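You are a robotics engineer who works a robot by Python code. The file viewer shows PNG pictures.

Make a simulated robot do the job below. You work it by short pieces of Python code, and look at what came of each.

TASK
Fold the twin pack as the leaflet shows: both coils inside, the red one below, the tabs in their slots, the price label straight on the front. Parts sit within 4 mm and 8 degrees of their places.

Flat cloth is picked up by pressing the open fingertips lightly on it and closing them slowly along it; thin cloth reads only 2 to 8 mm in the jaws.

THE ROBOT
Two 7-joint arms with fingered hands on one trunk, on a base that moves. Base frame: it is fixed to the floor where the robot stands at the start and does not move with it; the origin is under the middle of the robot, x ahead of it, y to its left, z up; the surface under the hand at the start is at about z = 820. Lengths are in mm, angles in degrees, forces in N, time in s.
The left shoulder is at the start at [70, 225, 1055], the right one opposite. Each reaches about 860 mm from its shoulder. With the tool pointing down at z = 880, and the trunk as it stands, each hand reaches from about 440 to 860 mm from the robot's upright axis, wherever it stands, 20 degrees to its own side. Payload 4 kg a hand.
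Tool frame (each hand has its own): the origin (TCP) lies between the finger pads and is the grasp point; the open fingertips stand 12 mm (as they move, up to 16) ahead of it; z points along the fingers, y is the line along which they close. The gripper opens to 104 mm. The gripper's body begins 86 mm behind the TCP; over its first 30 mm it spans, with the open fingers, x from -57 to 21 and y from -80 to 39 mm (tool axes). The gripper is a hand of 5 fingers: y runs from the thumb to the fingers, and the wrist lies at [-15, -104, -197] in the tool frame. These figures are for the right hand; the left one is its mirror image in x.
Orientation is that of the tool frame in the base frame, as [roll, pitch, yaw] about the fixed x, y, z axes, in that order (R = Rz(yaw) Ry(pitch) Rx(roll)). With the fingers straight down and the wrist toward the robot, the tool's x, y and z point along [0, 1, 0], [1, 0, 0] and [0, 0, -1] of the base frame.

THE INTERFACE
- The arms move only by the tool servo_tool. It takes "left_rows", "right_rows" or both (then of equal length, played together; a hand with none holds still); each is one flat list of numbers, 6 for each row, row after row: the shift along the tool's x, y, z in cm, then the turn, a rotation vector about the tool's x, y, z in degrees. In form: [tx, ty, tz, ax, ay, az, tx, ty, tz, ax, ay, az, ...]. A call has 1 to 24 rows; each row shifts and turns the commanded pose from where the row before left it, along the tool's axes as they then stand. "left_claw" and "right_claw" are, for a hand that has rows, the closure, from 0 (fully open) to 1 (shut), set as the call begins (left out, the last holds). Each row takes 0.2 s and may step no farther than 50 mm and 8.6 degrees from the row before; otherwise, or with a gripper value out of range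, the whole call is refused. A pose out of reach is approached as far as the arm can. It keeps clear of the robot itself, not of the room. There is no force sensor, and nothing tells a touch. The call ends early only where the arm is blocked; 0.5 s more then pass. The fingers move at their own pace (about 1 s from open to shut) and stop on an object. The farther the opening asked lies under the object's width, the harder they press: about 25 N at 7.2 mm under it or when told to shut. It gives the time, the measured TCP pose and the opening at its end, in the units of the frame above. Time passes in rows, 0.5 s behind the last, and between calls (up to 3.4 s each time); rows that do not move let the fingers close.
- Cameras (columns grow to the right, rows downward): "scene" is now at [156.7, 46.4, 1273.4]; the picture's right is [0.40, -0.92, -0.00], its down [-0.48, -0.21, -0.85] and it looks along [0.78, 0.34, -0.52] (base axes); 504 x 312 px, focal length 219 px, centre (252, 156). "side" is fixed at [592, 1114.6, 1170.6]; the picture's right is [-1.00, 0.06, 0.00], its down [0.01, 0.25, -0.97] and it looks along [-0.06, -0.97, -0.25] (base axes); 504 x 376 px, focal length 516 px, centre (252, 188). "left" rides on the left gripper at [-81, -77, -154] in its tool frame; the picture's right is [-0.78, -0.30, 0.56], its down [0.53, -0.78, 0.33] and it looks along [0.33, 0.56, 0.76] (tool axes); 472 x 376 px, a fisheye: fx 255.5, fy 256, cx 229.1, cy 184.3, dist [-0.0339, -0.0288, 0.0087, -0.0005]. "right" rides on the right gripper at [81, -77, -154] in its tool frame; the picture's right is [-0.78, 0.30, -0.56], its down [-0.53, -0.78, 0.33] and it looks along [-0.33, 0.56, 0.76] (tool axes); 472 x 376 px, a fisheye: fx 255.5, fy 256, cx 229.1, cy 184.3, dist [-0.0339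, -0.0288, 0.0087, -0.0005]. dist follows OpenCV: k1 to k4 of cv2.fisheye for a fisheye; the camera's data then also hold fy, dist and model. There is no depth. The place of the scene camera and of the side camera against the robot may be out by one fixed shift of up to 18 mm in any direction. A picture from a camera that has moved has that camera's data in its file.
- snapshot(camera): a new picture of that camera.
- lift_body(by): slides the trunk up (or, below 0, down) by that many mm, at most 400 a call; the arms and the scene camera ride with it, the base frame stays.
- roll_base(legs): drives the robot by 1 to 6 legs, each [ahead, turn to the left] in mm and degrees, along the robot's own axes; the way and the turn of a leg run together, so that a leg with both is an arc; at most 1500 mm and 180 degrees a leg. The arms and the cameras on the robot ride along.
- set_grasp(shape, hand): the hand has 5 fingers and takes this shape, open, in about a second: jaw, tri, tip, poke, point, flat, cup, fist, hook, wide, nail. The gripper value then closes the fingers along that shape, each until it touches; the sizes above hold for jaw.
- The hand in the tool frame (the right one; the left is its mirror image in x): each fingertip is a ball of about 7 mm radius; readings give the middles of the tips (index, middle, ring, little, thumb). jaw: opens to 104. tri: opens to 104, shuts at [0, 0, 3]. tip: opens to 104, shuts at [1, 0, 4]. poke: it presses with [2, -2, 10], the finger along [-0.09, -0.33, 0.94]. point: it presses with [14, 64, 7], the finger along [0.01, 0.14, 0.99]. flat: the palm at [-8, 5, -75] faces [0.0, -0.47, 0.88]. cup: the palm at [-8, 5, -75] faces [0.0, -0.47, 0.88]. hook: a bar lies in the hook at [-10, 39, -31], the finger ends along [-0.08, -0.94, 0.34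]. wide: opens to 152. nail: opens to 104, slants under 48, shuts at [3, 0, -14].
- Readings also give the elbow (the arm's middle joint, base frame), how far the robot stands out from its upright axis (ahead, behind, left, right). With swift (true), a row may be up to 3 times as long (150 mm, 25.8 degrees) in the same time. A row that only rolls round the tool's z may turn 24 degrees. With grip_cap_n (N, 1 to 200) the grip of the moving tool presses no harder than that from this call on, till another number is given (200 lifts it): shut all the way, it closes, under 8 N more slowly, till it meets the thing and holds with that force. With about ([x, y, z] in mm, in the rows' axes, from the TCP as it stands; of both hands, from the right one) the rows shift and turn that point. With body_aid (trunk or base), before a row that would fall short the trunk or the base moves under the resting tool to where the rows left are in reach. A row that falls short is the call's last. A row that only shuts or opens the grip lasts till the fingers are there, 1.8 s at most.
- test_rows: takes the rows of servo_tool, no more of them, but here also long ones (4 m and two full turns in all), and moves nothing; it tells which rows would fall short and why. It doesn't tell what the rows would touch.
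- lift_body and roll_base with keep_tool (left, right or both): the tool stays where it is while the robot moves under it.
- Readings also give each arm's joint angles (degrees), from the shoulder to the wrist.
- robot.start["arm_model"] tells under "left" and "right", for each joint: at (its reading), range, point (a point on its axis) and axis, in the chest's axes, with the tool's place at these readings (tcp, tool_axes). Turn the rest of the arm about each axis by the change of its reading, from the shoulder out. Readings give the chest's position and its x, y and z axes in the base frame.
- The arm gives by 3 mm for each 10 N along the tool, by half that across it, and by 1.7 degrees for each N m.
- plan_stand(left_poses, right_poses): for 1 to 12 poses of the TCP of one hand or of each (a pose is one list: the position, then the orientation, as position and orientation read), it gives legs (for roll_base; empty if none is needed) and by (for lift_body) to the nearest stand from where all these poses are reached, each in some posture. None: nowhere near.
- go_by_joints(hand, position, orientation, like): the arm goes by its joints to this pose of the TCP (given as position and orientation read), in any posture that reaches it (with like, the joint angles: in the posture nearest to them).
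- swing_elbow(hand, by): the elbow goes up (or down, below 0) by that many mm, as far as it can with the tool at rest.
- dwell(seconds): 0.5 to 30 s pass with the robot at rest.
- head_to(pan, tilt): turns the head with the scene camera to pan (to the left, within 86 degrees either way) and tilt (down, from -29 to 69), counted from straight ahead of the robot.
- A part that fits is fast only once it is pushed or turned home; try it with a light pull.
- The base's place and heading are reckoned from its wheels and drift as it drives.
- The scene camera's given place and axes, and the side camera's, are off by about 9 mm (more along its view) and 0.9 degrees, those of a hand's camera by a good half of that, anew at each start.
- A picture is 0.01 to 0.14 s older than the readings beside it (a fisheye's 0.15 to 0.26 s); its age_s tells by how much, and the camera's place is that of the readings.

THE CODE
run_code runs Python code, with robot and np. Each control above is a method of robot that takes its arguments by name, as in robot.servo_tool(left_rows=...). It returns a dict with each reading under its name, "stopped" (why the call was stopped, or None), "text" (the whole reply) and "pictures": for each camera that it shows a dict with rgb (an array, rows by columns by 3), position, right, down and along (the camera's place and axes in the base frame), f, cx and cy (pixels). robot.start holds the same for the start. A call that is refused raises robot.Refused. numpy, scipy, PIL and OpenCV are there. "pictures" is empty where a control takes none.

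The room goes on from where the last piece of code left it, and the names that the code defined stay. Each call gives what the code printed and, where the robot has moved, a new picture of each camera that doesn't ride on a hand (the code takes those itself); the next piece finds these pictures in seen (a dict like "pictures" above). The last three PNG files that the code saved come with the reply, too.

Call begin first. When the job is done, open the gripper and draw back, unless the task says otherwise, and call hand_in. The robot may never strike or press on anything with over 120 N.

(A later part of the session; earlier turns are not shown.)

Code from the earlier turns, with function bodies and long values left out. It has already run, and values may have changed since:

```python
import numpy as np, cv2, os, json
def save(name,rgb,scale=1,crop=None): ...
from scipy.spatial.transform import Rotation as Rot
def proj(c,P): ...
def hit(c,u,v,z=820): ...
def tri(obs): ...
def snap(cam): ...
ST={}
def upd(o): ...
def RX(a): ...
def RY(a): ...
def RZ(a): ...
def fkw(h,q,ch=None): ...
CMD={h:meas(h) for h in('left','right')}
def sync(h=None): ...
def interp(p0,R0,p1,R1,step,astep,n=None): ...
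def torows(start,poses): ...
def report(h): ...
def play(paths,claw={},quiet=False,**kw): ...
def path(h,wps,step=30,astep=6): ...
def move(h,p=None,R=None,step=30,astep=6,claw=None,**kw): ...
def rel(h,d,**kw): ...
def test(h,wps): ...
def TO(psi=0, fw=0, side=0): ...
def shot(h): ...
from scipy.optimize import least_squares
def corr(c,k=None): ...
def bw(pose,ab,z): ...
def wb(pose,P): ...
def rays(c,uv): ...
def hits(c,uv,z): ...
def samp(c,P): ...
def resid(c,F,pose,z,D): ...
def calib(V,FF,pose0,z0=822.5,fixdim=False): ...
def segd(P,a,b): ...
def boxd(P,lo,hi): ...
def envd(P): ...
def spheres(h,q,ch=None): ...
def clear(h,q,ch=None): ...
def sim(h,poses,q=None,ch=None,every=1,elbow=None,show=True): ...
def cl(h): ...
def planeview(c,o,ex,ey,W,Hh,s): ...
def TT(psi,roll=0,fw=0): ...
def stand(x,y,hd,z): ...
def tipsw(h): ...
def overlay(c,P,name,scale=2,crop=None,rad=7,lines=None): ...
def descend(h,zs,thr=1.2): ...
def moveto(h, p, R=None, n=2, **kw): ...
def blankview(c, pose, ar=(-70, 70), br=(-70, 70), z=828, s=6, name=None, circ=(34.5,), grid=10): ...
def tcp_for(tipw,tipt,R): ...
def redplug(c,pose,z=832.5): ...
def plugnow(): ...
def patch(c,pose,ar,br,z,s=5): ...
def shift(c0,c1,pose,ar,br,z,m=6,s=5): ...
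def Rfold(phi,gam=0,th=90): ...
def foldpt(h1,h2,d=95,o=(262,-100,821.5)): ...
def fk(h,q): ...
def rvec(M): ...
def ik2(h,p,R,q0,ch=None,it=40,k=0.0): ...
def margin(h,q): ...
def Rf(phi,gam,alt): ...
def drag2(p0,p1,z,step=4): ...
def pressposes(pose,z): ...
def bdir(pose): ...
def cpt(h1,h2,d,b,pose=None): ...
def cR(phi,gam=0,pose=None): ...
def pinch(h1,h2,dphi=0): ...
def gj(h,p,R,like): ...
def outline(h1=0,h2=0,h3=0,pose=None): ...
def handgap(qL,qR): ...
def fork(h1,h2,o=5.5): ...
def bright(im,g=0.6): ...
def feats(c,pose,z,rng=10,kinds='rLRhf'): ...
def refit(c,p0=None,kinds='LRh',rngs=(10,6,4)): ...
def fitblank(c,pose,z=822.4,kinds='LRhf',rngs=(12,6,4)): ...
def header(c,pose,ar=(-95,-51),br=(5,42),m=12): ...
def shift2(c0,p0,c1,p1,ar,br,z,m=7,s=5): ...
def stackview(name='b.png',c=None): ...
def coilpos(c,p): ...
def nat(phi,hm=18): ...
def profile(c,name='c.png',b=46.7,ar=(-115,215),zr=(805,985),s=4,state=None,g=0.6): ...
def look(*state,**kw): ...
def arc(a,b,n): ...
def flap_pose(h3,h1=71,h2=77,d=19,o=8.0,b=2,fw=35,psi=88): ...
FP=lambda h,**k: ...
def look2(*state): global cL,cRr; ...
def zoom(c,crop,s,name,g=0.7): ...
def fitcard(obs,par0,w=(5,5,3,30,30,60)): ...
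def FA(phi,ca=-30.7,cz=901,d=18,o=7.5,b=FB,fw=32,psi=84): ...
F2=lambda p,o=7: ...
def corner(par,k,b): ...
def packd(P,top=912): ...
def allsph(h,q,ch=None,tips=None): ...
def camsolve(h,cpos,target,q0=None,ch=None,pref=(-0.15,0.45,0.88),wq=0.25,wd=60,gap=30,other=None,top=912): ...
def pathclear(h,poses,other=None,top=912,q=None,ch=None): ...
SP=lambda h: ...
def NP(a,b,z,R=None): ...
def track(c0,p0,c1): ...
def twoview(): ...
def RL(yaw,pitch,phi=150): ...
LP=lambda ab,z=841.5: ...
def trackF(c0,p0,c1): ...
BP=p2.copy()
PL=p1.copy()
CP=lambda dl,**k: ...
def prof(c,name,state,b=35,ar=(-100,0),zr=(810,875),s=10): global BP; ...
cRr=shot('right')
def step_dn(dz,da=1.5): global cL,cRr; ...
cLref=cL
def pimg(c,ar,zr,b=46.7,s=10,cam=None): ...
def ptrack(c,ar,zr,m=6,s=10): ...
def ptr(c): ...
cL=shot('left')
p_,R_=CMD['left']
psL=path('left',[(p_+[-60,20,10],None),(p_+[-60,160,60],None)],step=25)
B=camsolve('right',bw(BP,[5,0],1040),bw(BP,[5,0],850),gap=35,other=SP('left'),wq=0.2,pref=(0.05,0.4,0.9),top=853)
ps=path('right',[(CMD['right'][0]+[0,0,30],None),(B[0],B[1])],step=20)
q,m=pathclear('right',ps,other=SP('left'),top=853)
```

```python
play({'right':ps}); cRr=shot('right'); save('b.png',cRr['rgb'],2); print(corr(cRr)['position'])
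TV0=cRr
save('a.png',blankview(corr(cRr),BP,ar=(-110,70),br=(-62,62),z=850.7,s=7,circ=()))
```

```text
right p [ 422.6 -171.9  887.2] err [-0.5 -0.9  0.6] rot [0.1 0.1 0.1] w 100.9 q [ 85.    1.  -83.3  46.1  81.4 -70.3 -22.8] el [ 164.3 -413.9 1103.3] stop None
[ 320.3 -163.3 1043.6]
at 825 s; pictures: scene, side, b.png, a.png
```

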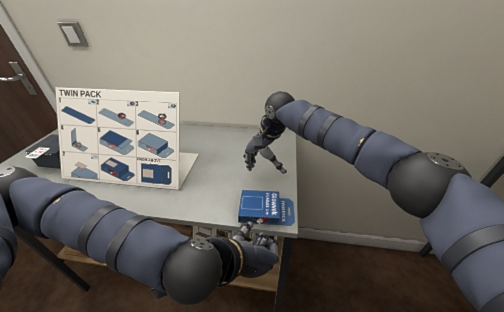

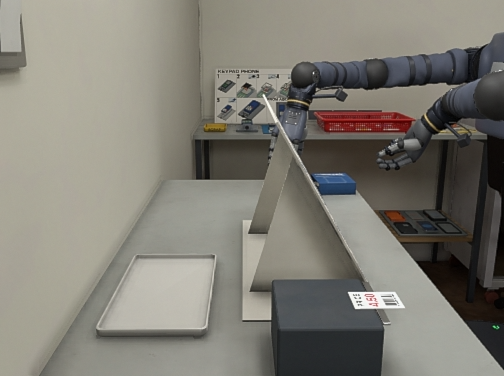

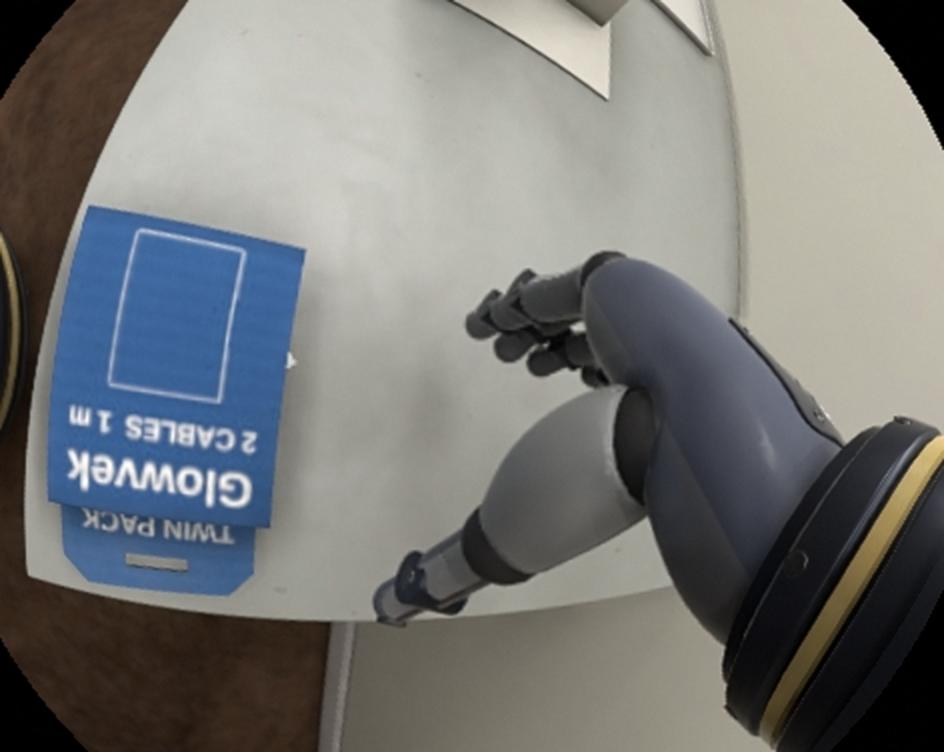

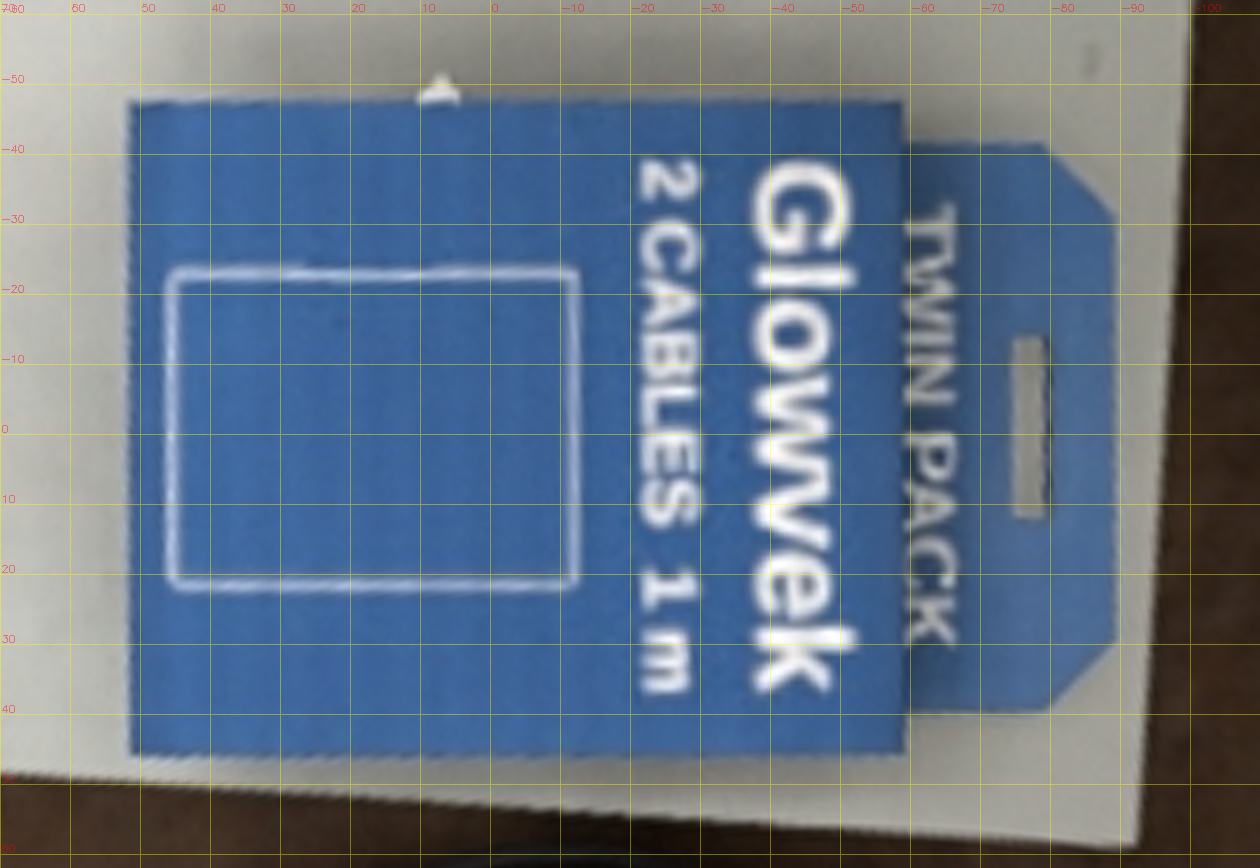

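```python
ps=path('right',[(CMD['right'][0]+[0,-40,50],None),([300,-380,960],TO(50,0)),([130,-420,950],TO(20,10))],step=30); q,m=pathclear('right',ps,other=SP('left'),top=853)
if m>20: play({'right':ps})
p_,R_=CMD['left']
Rg=np.array([[0,-1,0],[0,0,-1],[1,0,0.]]).T
psL=path('left',[([170,-60,930],None),([190,60,960],Rg)],step=30); qL,m=pathclear('left',psL,other=SP('right'),top=853)
upd(robot.head_to(pan=70,tilt=45)); sc=snap('scene'); save('a.png',bright(np.asarray(sc['rgb']).astype(np.uint8),0.6),2)
print([k for k in ST.keys()]); print({k:v for k,v in ST.items() if 'stand' in k or 'out' in k})
```

```text
right q [ 72.  90. -74. 144.  49. -61.  60.] ikerr 106.0 {'pack': 61, 'other': 148, 'leaf': 196, 'wall': 278, 'table': 51, 'disp': 639}
right p [ 176.8 -410.3  952.5] err [46.8  9.7  2.5] rot [-1.4  2.6  8.4] w 100.9 q [ 76.   79.3 -73.2 143.7  61.4 -60.   44.7] el [ -73.7 -759.6 1118.8] stop None
left q [  94.   81. -116.  144.   16.  -71.  -92.] ikerr 89.3 {'pack': 65, 'other': 196, 'leaf': 164, 'wall': 537, 'table': 81, 'disp': 413}
['stopped', 't', 'left_position', 'left_orientation', 'left_gripper_width', 'left_shape', 'left_fingertips', 'left_joint angles', 'left_elbow', 'right_position', 'right_orientation', 'right_gripper_width', 'right_shape', 'right_fingertips', 'right_joint angles', 'right_elbow', 'trunk travel left (down, up)', 'robot x, y, heading', 'stands out', 'chest position', 'chest axes', 'head pan, tilt', "right joints allow a turn about the tool's z of", 'right hand out of reach, approached as far as the arm can', "left joints allow a turn about the tool's z of"]
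{'stands out': [488.0, 270.0, 476.0, 612.0], "right joints allow a turn about the tool's z of": [0.0, -220.0], 'right hand out of reach, approached as far as the arm can': 'row 16 (row 16: joint 4 at its end (1 is at the shoulder); short by 21.0 mm and 4.0 degrees)', "left joints allow a turn about the tool's z of": [120.0, -230.0]}
at 831 s; pictures: scene, side, a.png
```

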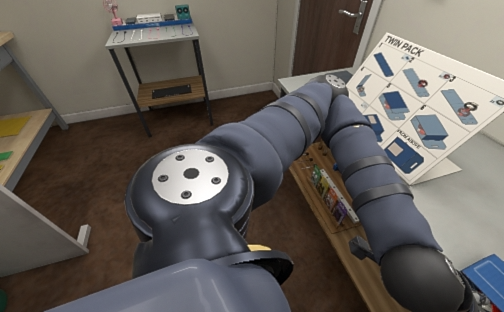

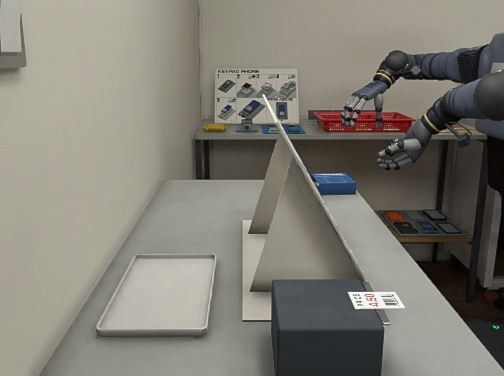

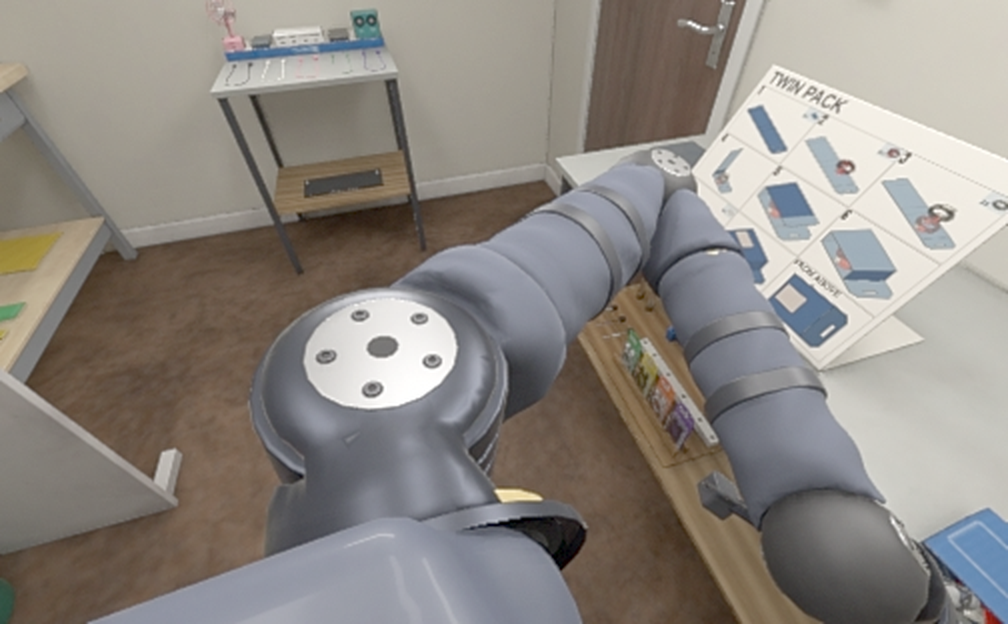

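```python
sync()
for uv in ((88,251),(90,232),(0,277),(150,135),(212,124),(66,128),(3,295)): print(uv,hit(sc,*uv,0).round())
print(hit(sc,0,186,800), hit(sc,0,186,700))
o=upd(robot.swing_elbow(hand='right',by=-250)); sync('right'); report('right'); print(ST['stands out'],ST['robot x, y, heading'],ST['trunk travel left (down, up)'])
```

```text
(88, 251) [-929.  676.    0.]
(90, 232) [-940.  804.    0.]
(0, 277) [-1362.   668.     0.]
(150, 135) [-584. 1698.    0.]
(212, 124) [   5. 1688.    0.]
(66, 128) [-1366.  2063.     0.]
(3, 295) [-1307.   560.     0.]
[-748.5  486.7  800. ] [-861.3  602.7  700. ]
right p [ 175.7 -409.2  954. ] err [0. 0. 0.] rot [0. 0. 0.] w 100.9 q [  21.3   28.5    2.4  143.6   49.4 -110.    11.9] el [ -33.  -594.1  865.7] stop None
[488.0, 270.0, 476.0, 455.0] [-242.7, -219.5, 2.1] [-623.0, 317.0]
at 833 s; pictures: scene, side
```

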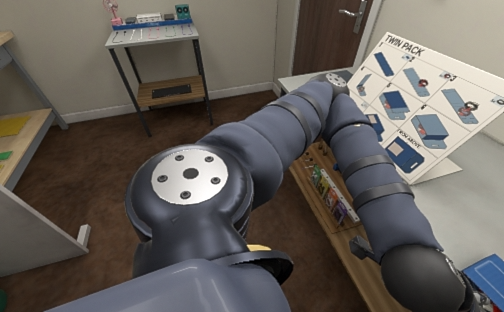

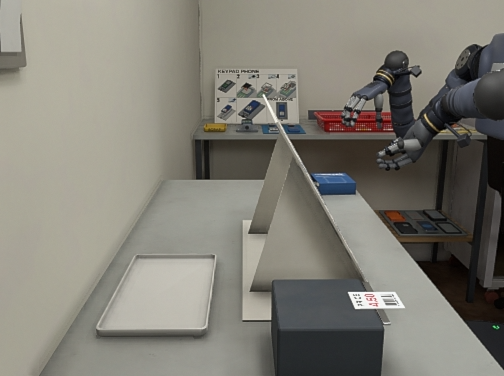

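```python
upd(robot.head_to(pan=0,tilt=40))
o=upd(robot.roll_base(legs=[[-60,0],[0,88],[560,0],[0,-88]])); print(o['stopped'],ST['robot x, y, heading']); sync(); report('left'); report('right')
upd(robot.head_to(pan=15,tilt=35))
```

```text
None [-300.0, 335.7, 1.6]
left p [138.2 387.3 900.7] err [0. 0. 0.] rot [0. 0. 0.] w 19.4 q [  83.5   36.5 -103.7  140.2   27.8  -71.   -45.1] el [  29.9  748.9 1092.9] stop None
right p [121.1 138.4 953.8] err [0. 0. 0.] rot [0. 0. 0.] w 100.9 q [  21.4   28.8    2.   143.7   49.3 -109.8   12.2] el [-86.8 -43.9 867.3] stop None
at 847 s; pictures: scene, side
```

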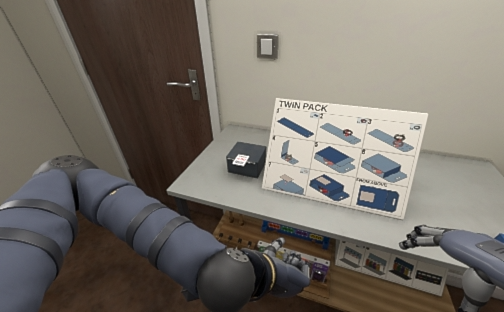

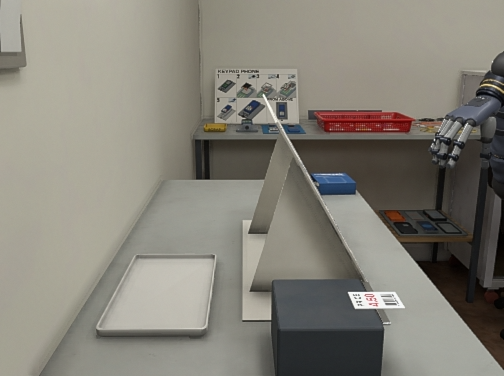

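```python
sc=snap('scene'); sd=snap('side')
zoom(sc,(215,130,285,185),12,'a.png'); zoom(sd,(330,270,430,330),10,'c.png')
print(hit(sc,241,160,899))
def RG(yaw=0,pitch=0,roll=0): return RZ(yaw)@RY(pitch)@RX(roll)@Rg
psL=path('left',[([230,440,950],RG(-10,15)),([300,570,950],RG(0,15))],step=30); qL,m=pathclear('left',psL,other=SP('right'),top=853)
test('left',[([230,440,950],RG(-10,15)),([300,570,950],RG(0,15))])
```

```text
[428.3 578.  899. ]
left q [ 107.   50. -115.  116.   56.  -60. -103.] ikerr 0.0 {'pack': 465, 'other': 177, 'leaf': 126, 'wall': 478, 'table': 79, 'disp': 90}
every row is in reach
left fingertips at the last pose, as now bent (base frame): [[299.0, 580.0, 932.0], [299.0, 562.0, 931.0], [248.0, 546.0, 971.0], [242.0, 534.0, 973.0], [308.0, 571.0, 966.0]]
at 847 s; pictures: scene, side, a.png, c.png
```

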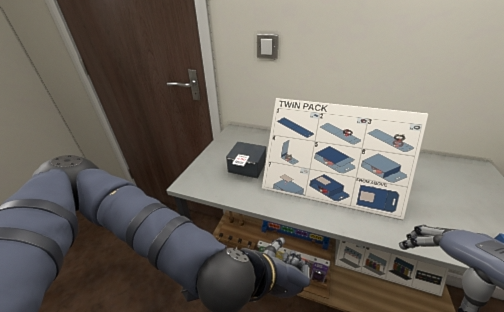

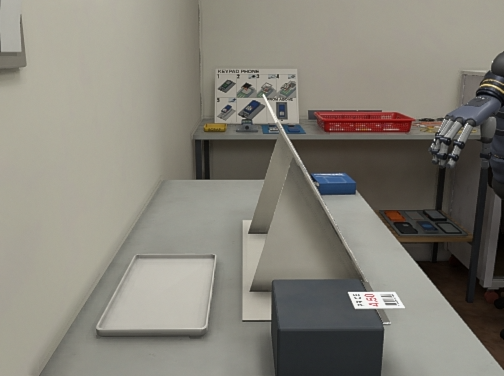

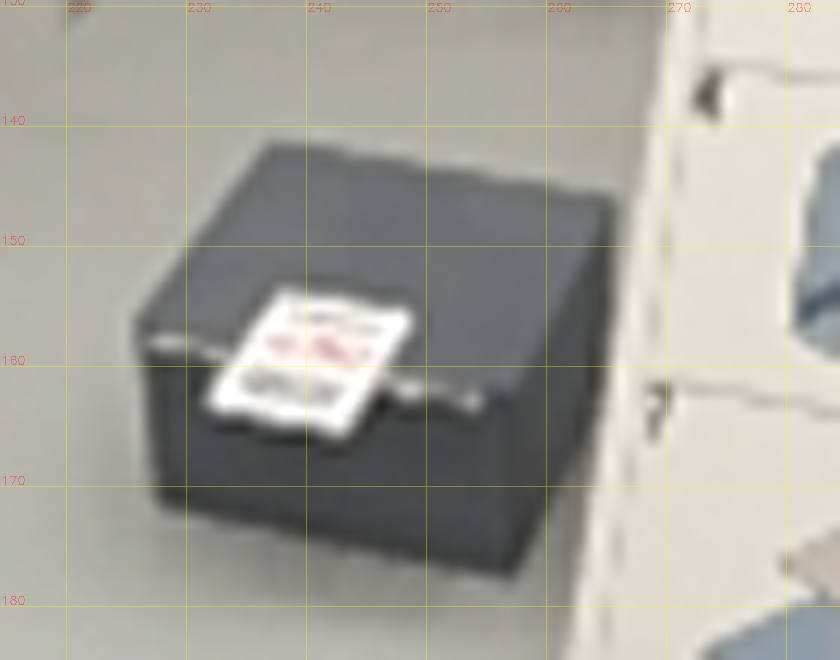

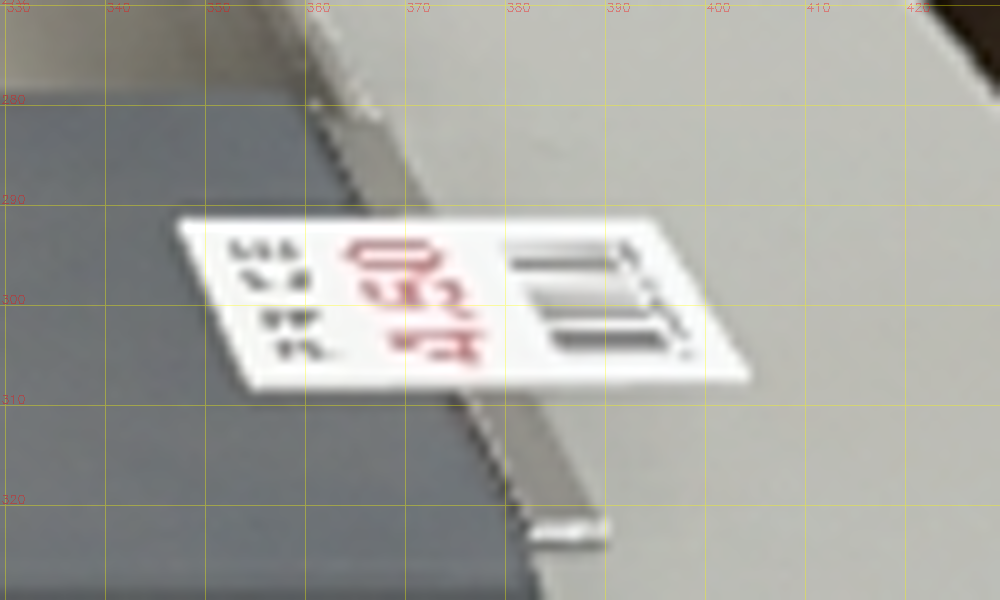

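```python
play({'left':psL}); c1=shot('left'); 
play({'left':path('left',[([350,520,975],RG(10,25))],step=25)}) if pathclear('left',path('left',[([350,520,975],RG(10,25))]),other=SP('right'))[1]>35 else print('skip')
c2=shot('left')
for c,n in ((c1,'a.png'),(c2,'b.png')):
    uv=proj(corr(c),np.array([427,578,899.])); print(uv,corr(c)['position']); u,v=int(uv[0]),int(uv[1]); zoom(c,(max(0,u-55),max(0,v-50),min(472,u+55),min(376,v+50)),8,n,g=1)
save('c.png',c1['rgb'],2)
```

```text
left p [299.1 571.2 948.8] err [-0.9  1.2 -1.2] rot [-0.  -0.  -0.4] w 19.4 q [ 105.1   50.6 -114.2  116.3   55.   -60.3 -103.9] el [ -29.   809.9 1177.5] stop None
left q [ 107.   32. -109.   95.   76.  -70. -105.] ikerr 0.0 {'pack': 556, 'other': 287, 'leaf': 89, 'wall': 424, 'table': 86, 'disp': 64}
left p [349.7 521.8 974.2] err [-0.3  1.8 -0.8] rot [-0.   0.1 -0.2] w 19.4 q [ 107.3   32.2 -109.6   95.1   76.5  -69.5 -105.5] el [  39.1  725.9 1208.5] stop None
[294.7 234.2] [ 168.9  648.7 1065.5]
[307.7 203. ] [ 229.   578.5 1111.8]
at 852 s; pictures: scene, side, a.png, b.png, c.png
```

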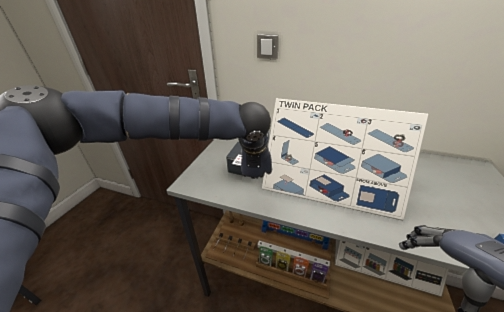

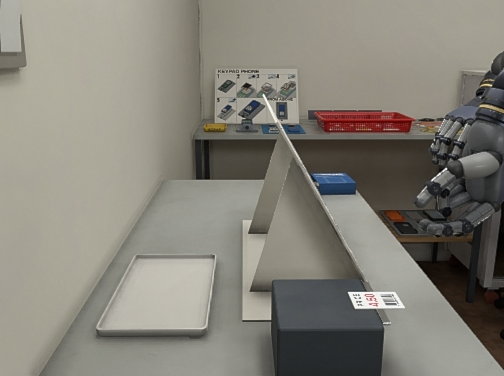

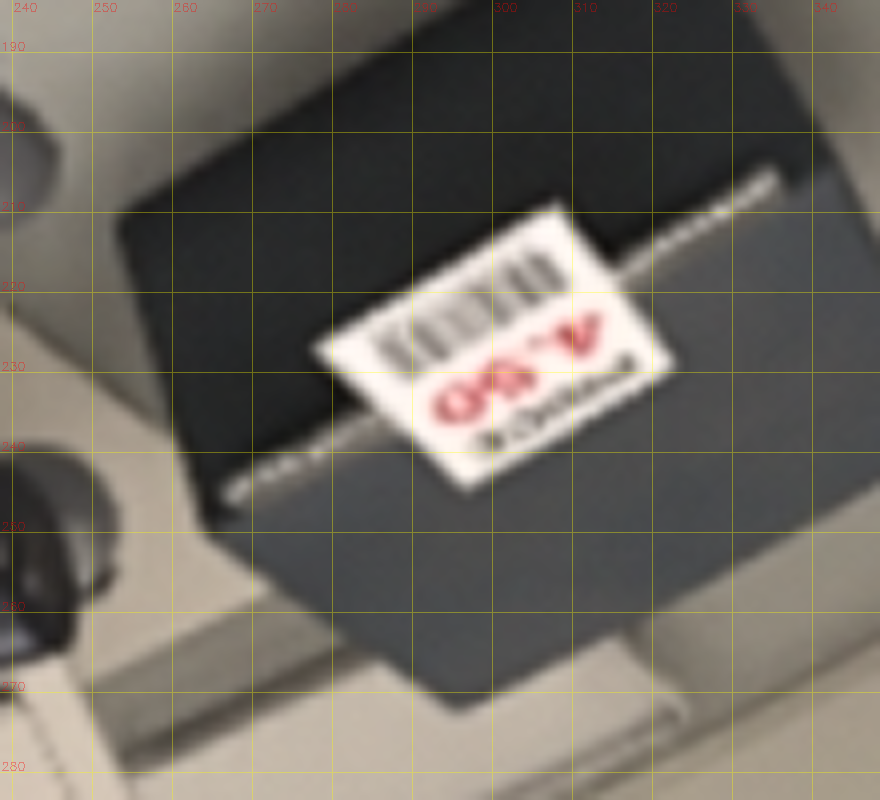

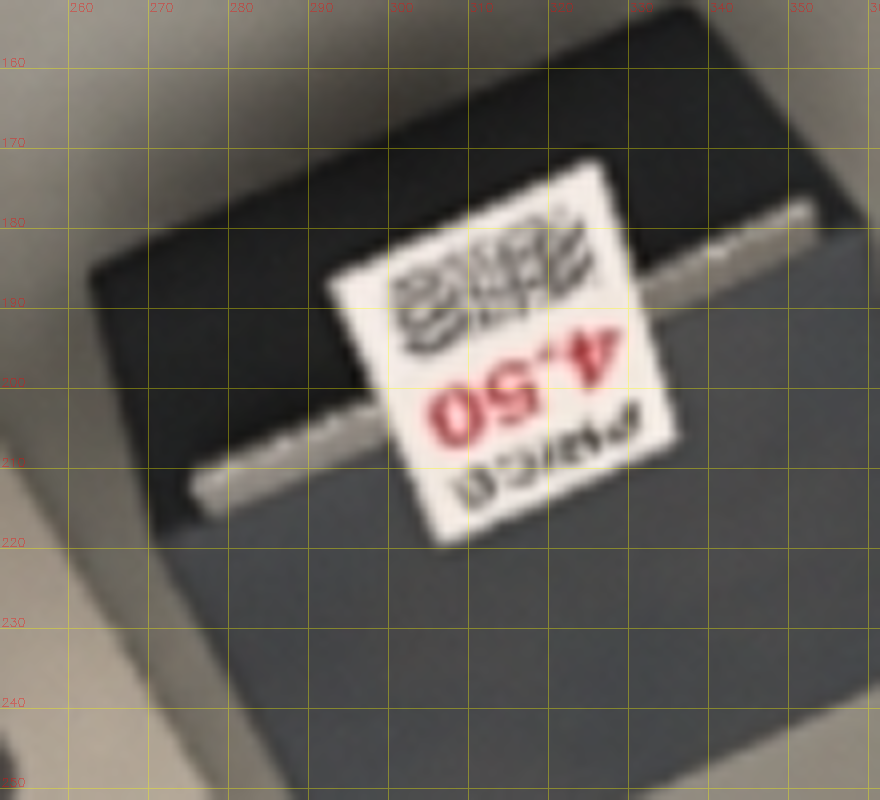

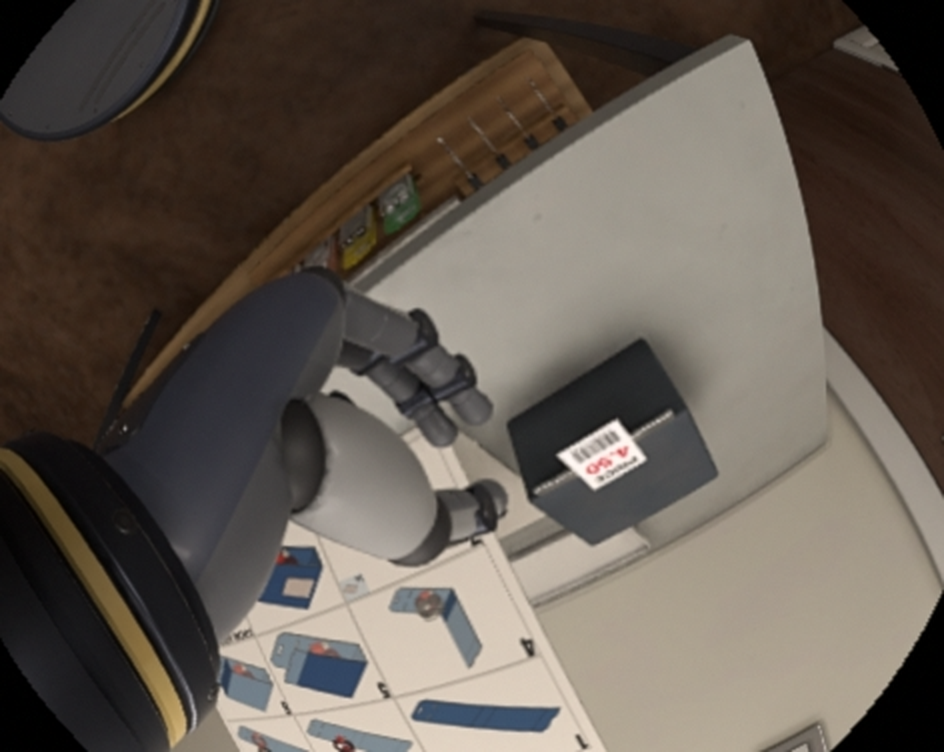

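```python
K1=[(277.3,227),(308.3,208.2),(323.3,229.6),(297,245.5)]; K2=[(292,186.6),(326.6,170.9),(336.8,206.5),(306.2,220.3)]; KS=[(394.8,291),(405,307.6),(354.5,308.7),(347,291.2)]
LC4=np.array([tri([(corr(c1),*a),(corr(c2),*b)])[0] for a,b in zip(K1,K2)]); print(LC4, [np.linalg.norm(LC4[i]-LC4[(i+1)%4]).round(1) for i in range(4)])
print(np.array([hit(sd,*k,LC4[:,2].mean()) for k in KS]))
from scipy.ndimage import map_coordinates
def lcorn(x,L=None,Wd=None):
    L=LL if L is None else L; Wd=LWd if Wd is None else Wd
    R=Rot.from_rotvec(np.radians(x[3:6])).as_matrix(); return x[:3]+np.array([[-L/2,-Wd/2,0],[-L/2,Wd/2,0],[L/2,Wd/2,0],[L/2,-Wd/2,0]])@R.T
def ledges(c,C4,rng=3.0,skip=(),minc=45):
    # subpixel edge points of the white label: list of (edge index, uv)
    g=np.asarray(c['rgb']).astype(float).min(-1); out=[]; ctr=proj(c,C4.mean(0))
    for i in range(4):
        for t in np.linspace(0.08,0.92,15):
            if any(i==k and a<=t<=b for k,a,b in skip): continue
            X=C4[i]+(C4[(i+1)%4]-C4[i])*t; u=proj(c,X); d=proj(c,X+0.01*(C4[(i+1)%4]-C4[i]))-u; n=np.array([-d[1],d[0]]); n/=np.linalg.norm(n)
            if n@(u-ctr)<0: n=-n
            s=np.arange(-rng,rng+.01,0.125); P=u+s[:,None]*n; v=map_coordinates(g,[P[:,1],P[:,0]],order=3,mode='nearest'); gr=-np.gradient(v,s); j=np.argmax(gr)
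            if j<3 or j>len(s)-4 or v[max(0,j-10)]-v[min(len(s)-1,j+10)]<minc: continue
            w=np.clip(gr-gr[j]/2,0,None); w[abs(s-s[j])>1.5]=0; out.append((i,u+n*(w@s)/w.sum()))
    return out
def lres(c,E,C4):
    r=[]
    for i,uv in E:
        Q=proj(c,C4[i]+np.linspace(0,1,7)[:,None]*(C4[(i+1)%4]-C4[i])); k=min(5,max(0,np.argmin(np.linalg.norm((Q[1:]+Q[:-1])/2-uv,axis=1)))); d=Q[k+1]-Q[k]; d/=np.linalg.norm(d)
        r.append(d[0]*(uv-Q[k])[1]-d[1]*(uv-Q[k])[0])
    return np.array(r)
def lfit(cs,x0,size=False,skip=(),rng=3.0,prior=(20,20,20,20,20,20)):
    x=np.array(list(x0[:6])+[LL,LWd],float); x0=x.copy()
    for it in range(3):
        Es=[ledges(c,lcorn(x,x[6],x[7]),rng if it==0 else 2.0,skip) for c in cs]
        f=lambda y: np.r_[np.concatenate([lres(c,E,lcorn(y,y[6],y[7])) for c,E in zip(cs,Es)]),(y[:6]-x0[:6])/prior,(y[6:]-x0[6:])/(20 if size else 0.01)]
        so=least_squares(f,x,loss='soft_l1',f_scale=0.3); x=so.x
    print('label',x.round(1),'rms',np.sqrt(np.mean(so.fun[:-8]**2)).round(2),[[sum(e[0]==i for e in E) for i in range(4)] for E in Es]); return x
LL,LWd=54,40
LX=lfit([corr(c1),corr(c2)],list(LC4.mean(0))+[0,0,-2],size=True)
```

```text
[[397.3 570.  897.5]
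 [399.9 611.4 896. ]
 [453.2 608.7 899. ]
 [450.9 568.4 900.3]] [np.float64(41.5), np.float64(53.4), np.float64(40.4), np.float64(53.7)]
[[389.2 561.8 898.2]
 [391.5 603.3 898.2]
 [448.1 602.5 898.2]
 [446.1 558.9 898.2]]
label [425.6 589.5 897.9  -0.7  -1.4  -2.2  54.3  40.1] rms 0.15 [[15, 15, 15, 15], [15, 15, 15, 15]]
at 852 s; pictures: none, as the robot has not moved
```

```python
LL,LWd=54.2,40.1
yawL=LX[5]; ux=RZ(yawL)@[1,0,0]; RGr=RG(yawL,0)
PC=np.array([0,0,3.3])
def gpose(back,X=None):
    X=LX if X is None else X
    return tcp_for(X[:3]+ux*(-LL/2+7-back),PC,RGr),RGr
g=gpose(32)
psL=path('left',[(g[0]+[-30,-10,40],RG(yawL,8)),g],step=20); qL,m=pathclear('left',psL,other=SP('right'))
test('left',[(g[0]+[-30,-10,40],RG(yawL,8)),g,gpose(0)])
play({'left':psL}); moveto('left',g[0],g[1]); print(ST['left_fingertips'])
c3=shot('left'); sd=snap('side')
LX3=lfit([corr(c1),corr(c2),corr(c3)],LX)
overlay(c3,tipsw('left')[[0,1,4]],'a.png',6,crop=(190,170,330,300),lines=[np.r_[lcorn(LX3),lcorn(LX3)[:1]]]); zoom(sd,(330,240,480,360),6,'b.png',g=1)
```

```text
left q [  92.   48. -116.  104.   25.  -46.  -91.] ikerr 0.0 {'pack': 573, 'other': 302, 'leaf': 61, 'wall': 411, 'table': 3, 'disp': 11}
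every row is in reach
left fingertips at the last pose, as now bent (base frame): [[407.0, 600.0, 881.0], [406.0, 582.0, 880.0], [346.0, 568.0, 905.0], [339.0, 557.0, 906.0], [405.0, 591.0, 916.0]]
left p [370.2 591.1 897.3] err [-0.  -0.6 -0.6] rot [0.2 0.1 0.2] w 19.4 q [  91.    48.7 -114.2  103.7   24.8  -46.6  -92.5] el [ -10.   802.7 1125.5] stop None
left p [370.3 591.3 897.1] err [ 0.1 -0.4 -0.8] rot [0.1 0.1 0.1] w 19.4 q [  91.    48.7 -114.3  103.8   24.8  -46.6  -92.5] el [ -10.   802.7 1125.5] stop None
[[-8.7, 16.8, 4.2], [9.1, 17.8, 3.8], [25.5, -7.9, -55.7], [37.0, -8.0, -61.6], [0.3, -17.9, 2.7]]
label [425.6 589.5 897.9  -0.6  -1.5  -2.2  54.2  40.1] rms 0.15 [[15, 15, 15, 15], [15, 15, 15, 15], [0, 0, 0, 0]]
at 855 s; pictures: scene, side, a.png, b.png
```

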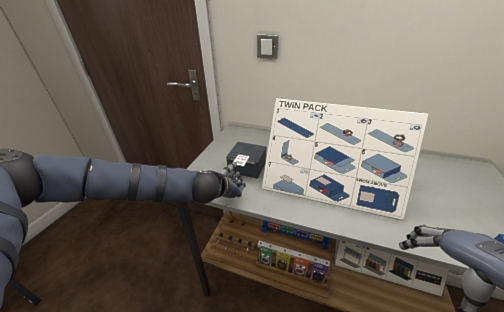

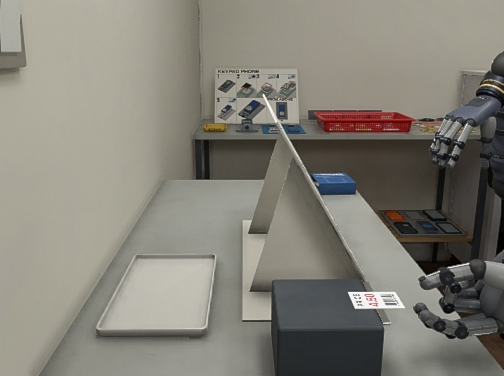

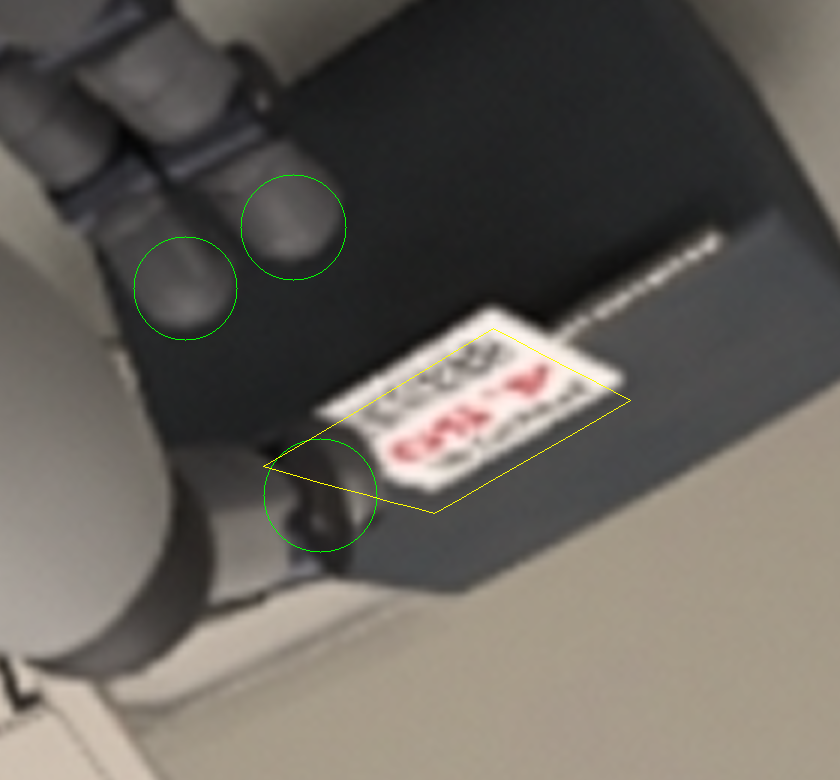

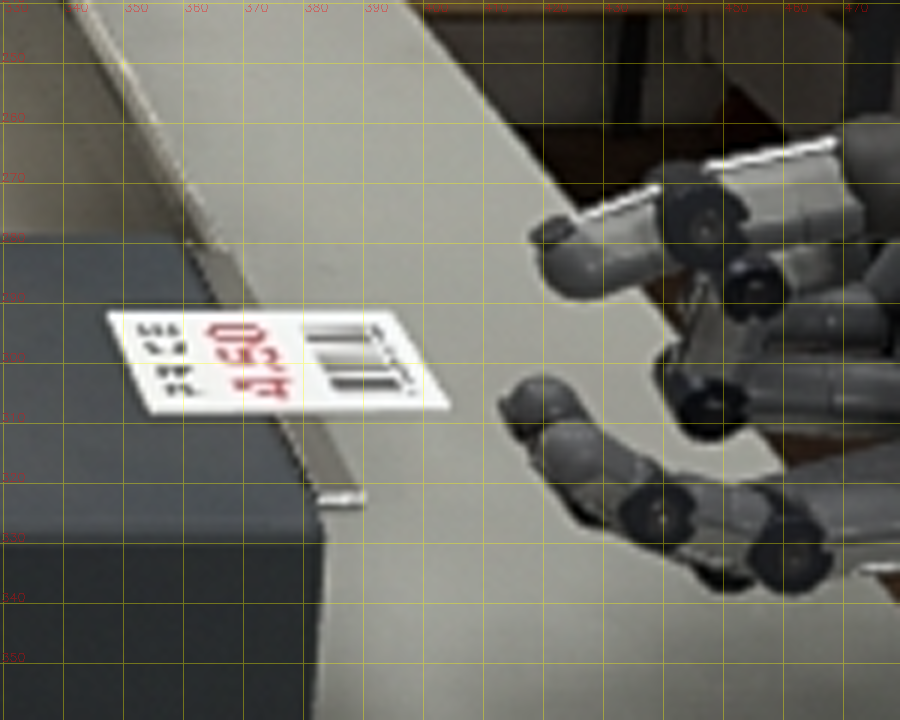

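```python
x0=LX.copy(); x0[2]-=3.5
sk=[(0,0,0.3),(3,0.15,1)]
LX3=lfit([corr(c3)],x0,skip=sk,prior=(3,3,3,1,1,1))
x0[:3]+=[4,-1,0]
LX4=lfit([corr(c1),corr(c2),corr(c3)],x0,rng=4)
LX5=lfit([corr(c2),corr(c3)],x0,rng=4,prior=(20,20,20,1,1,2))
# side camera: label against the fingertips
T=tipsw('left'); 
for nm,X,uv in (('index',T[0],(425.5,316)),('middle',T[1],(420.5,307)),('thumb',T[4],(426,283))): print(nm,proj(sd,X).round(1),uv)
for X in (LX,LX3,LX4,LX5): print((proj(sd,lcorn(X))-np.array(KS)).mean(0).round(1))
```

```text
label [426.3 590.6 894.3  -0.3  -1.1  -2.1  54.2  40.1] rms 0.11 [[11, 15, 15, 2]]
label [430.  589.3 893.3  -0.7  -1.9  -2.1  54.2  40.1] rms 0.71 [[15, 15, 15, 12], [15, 15, 15, 15], [12, 15, 15, 5]]
label [429.5 589.6 893.2  -0.3  -1.7  -2.1  54.2  40.1] rms 0.28 [[15, 15, 15, 15], [12, 15, 15, 5]]
index [417.3 320. ] (425.5, 316)
middle [412.5 313.1] (420.5, 307)
thumb [418.4 288.2] (426, 283)
[-4.   3.6]
[-4.6  6.9]
[-8.1  7.3]
[-7.6  7.5]
at 855 s; pictures: none, as the robot has not moved
```

```python
LX=np.array([429.3,589.8,895.3,0,0,-2.1])
off=CMD['left'][0]-g[0]; print(off)
g=gpose(15); play({'left':path('left',[(g[0]+off,g[1])],step=6)})
g=gpose(0); play({'left':path('left',[(g[0]+off,g[1])],step=4)})
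c4=shot('left'); sd=snap('side')
overlay(c4,tipsw('left')[[0,1,4]],'a.png',6,crop=(190,170,330,300),lines=[np.r_[lcorn(LX),lcorn(LX)[:1]]]); zoom(sd,(340,260,450,340),9,'b.png',g=1)
print(tipsw('left')[[0,1,4]])
```

```text
[0. 0. 0.]
left p [391.3 591.2 896.7] err [ 0.4 -0.1  1.4] rot [ 0.1  0.1 -0. ] w 19.4 q [  90.8   46.1 -114.    98.7   26.8  -44.1  -94. ] el [  -0.3  791.6 1124.3] stop None
left p [406.9 590.6 895.4] err [ 1.  -0.1  0.1] rot [0.1 0.1 0.1] w 19.4 q [  90.7   44.1 -114.    94.9   28.4  -42.4  -95.2] el [   8.9  785.1 1125.4] stop None
[[411.3 599.3 878.5]
 [410.3 581.5 877.5]
 [409.5 590.3 913.2]]
at 858 s; pictures: scene, side, a.png, b.png
```

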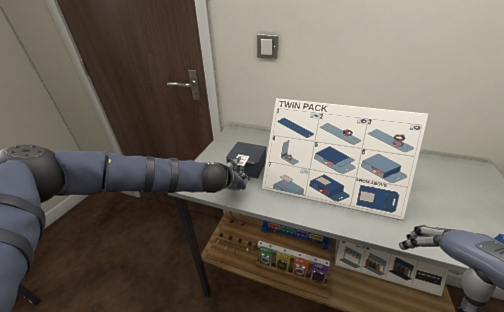

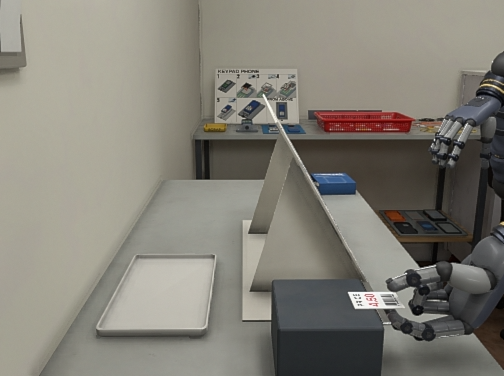

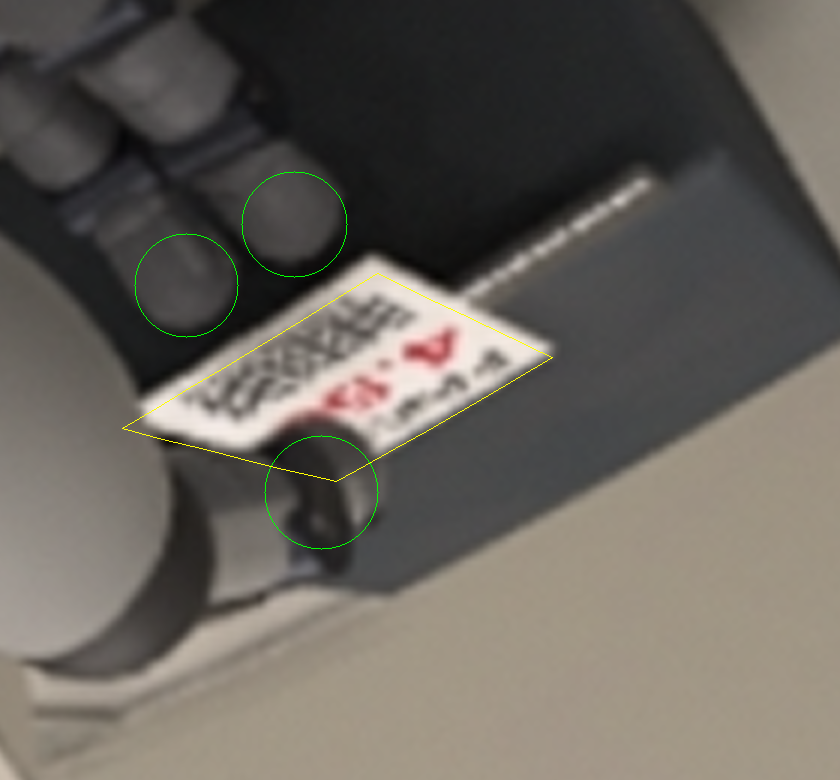

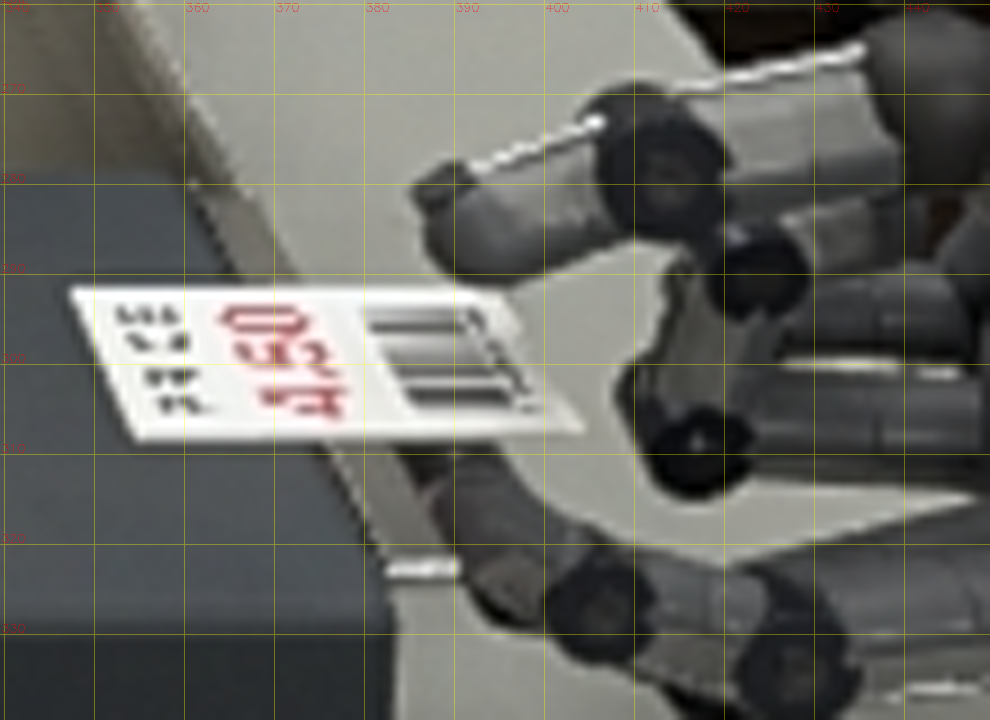

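```python
p_,R_=CMD['left']; p_=p_+[-1.5,0,-1.0]
play({'left':[(p_,R_)]*2})
play({'left':[(p_,R_)]*4},{'left':1.0},grip_cap_n=7)
upd(robot.dwell(seconds=1.5)); print(ST['left_fingertips'],ST['left_gripper_width'])
c5=shot('left'); sd=snap('side')
overlay(c5,tipsw('left')[[0,1,4]],'a.png',6,crop=(190,170,330,300),lines=[np.r_[lcorn(LX),lcorn(LX)[:1]]]); zoom(sd,(340,260,450,340),9,'b.png',g=1)
```

```text
left p [405.2 591.4 894.5] err [0.8 0.7 0.2] rot [0.1 0.1 0.2] w 19.4 q [  90.7   44.3 -114.    95.2   28.3  -42.5  -95.1] el [   6.1  784.9 1123.9] stop None
left p [405.7 591.2 894.3] err [1.3 0.5 0. ] rot [ 0.  -0.   0.2] w 0.0 q [  90.6   44.3 -113.9   95.1   28.2  -42.5  -95. ] el [   5.2  786.8 1121.7] stop None
[[-8.4, 5.3, 3.7], [9.4, 4.6, 3.6], [26.0, -4.8, -64.9], [37.8, -6.2, -70.9], [0.3, -7.1, 3.8]] 0.0
at 863 s; pictures: scene, side, a.png, b.png
```

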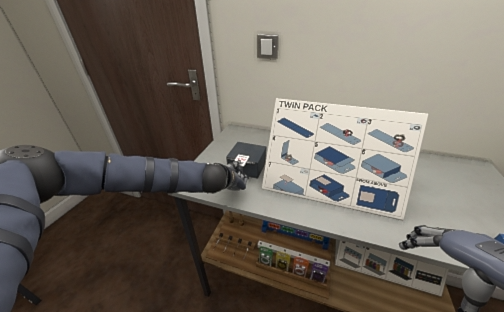

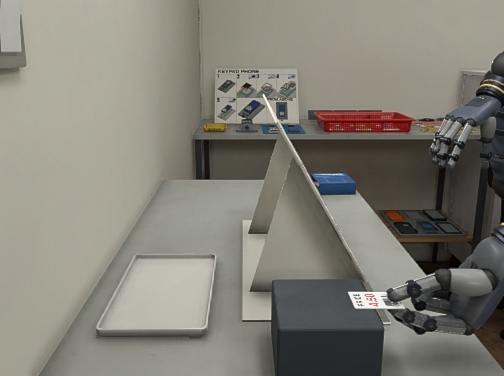

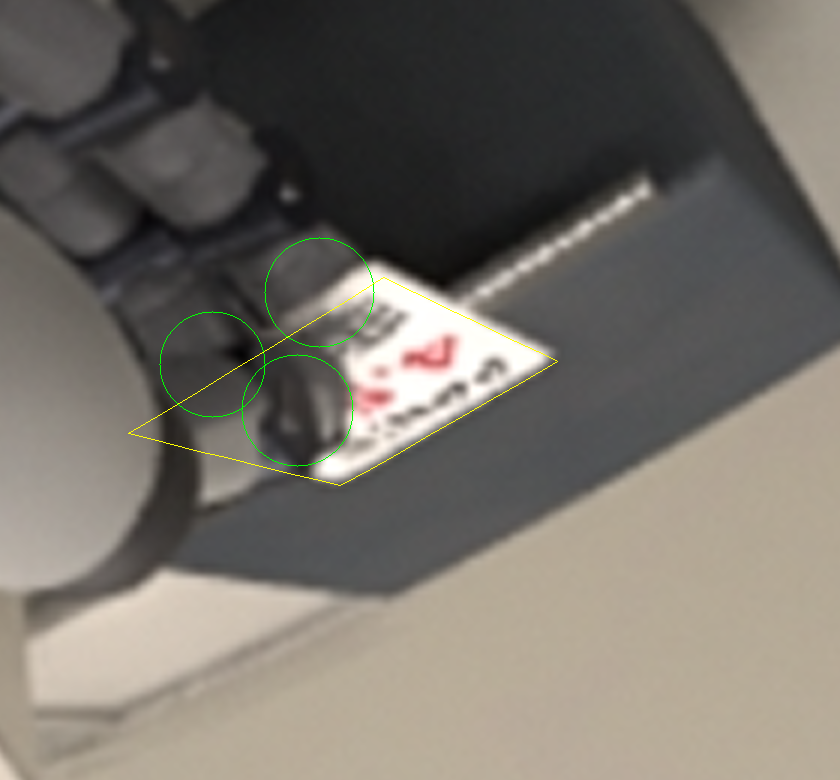

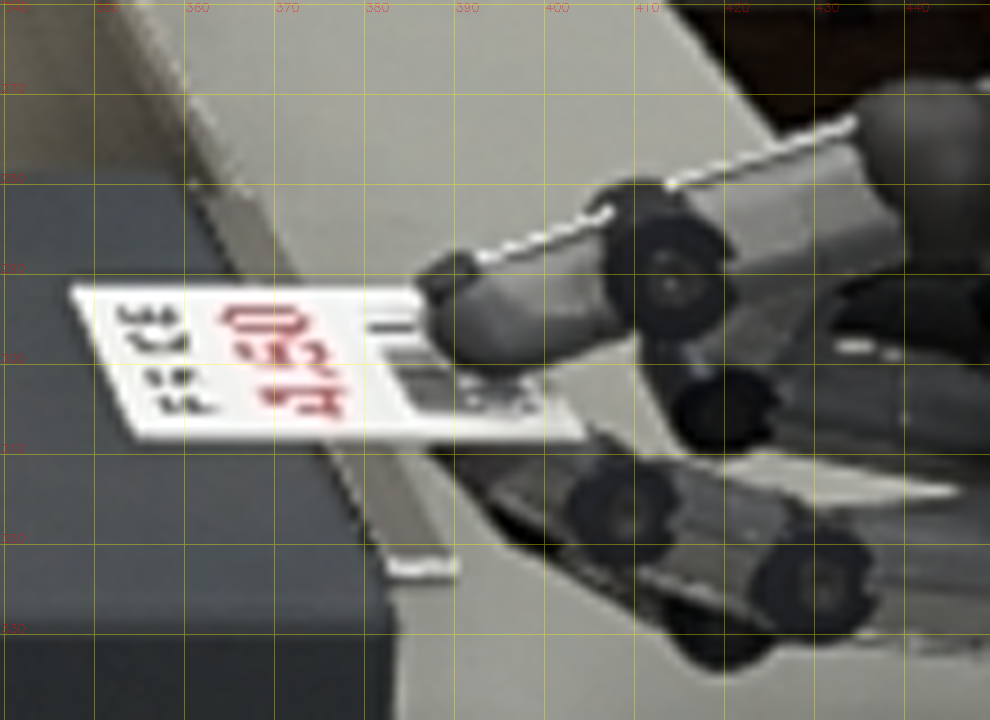

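```python
p0_,R_=CMD['left']
play({'left':[(p0_,R_)]*2},{'left':1.0},grip_cap_n=12)
play({'left':[(p0_+np.array([-0.7,0,0.7])*s,R_) for s in (1.5,3,4.5,6,8,10)]})
c6=shot('left'); sd=snap('side')
zoom(c6,(190,170,330,300),6,'a.png',g=1); zoom(sd,(340,260,450,340),9,'b.png',g=1)
```

```text
left p [406.2 591.1 895.8] err [1.8 0.4 1.5] rot [0.1 0.1 0.2] w 0.0 q [  90.6   44.2 -113.9   95.    28.2  -42.4  -95.1] el [   5.2  786.8 1121.7] stop None
left p [398.1 592.1 901.4] err [0.7 1.4 0.1] rot [0.1 0.1 0.2] w 0.0 q [  91.5   45.5 -113.9   97.4   28.5  -43.6  -95.2] el [   3.6  790.5 1128.6] stop None
at 865 s; pictures: scene, side, a.png, b.png
```

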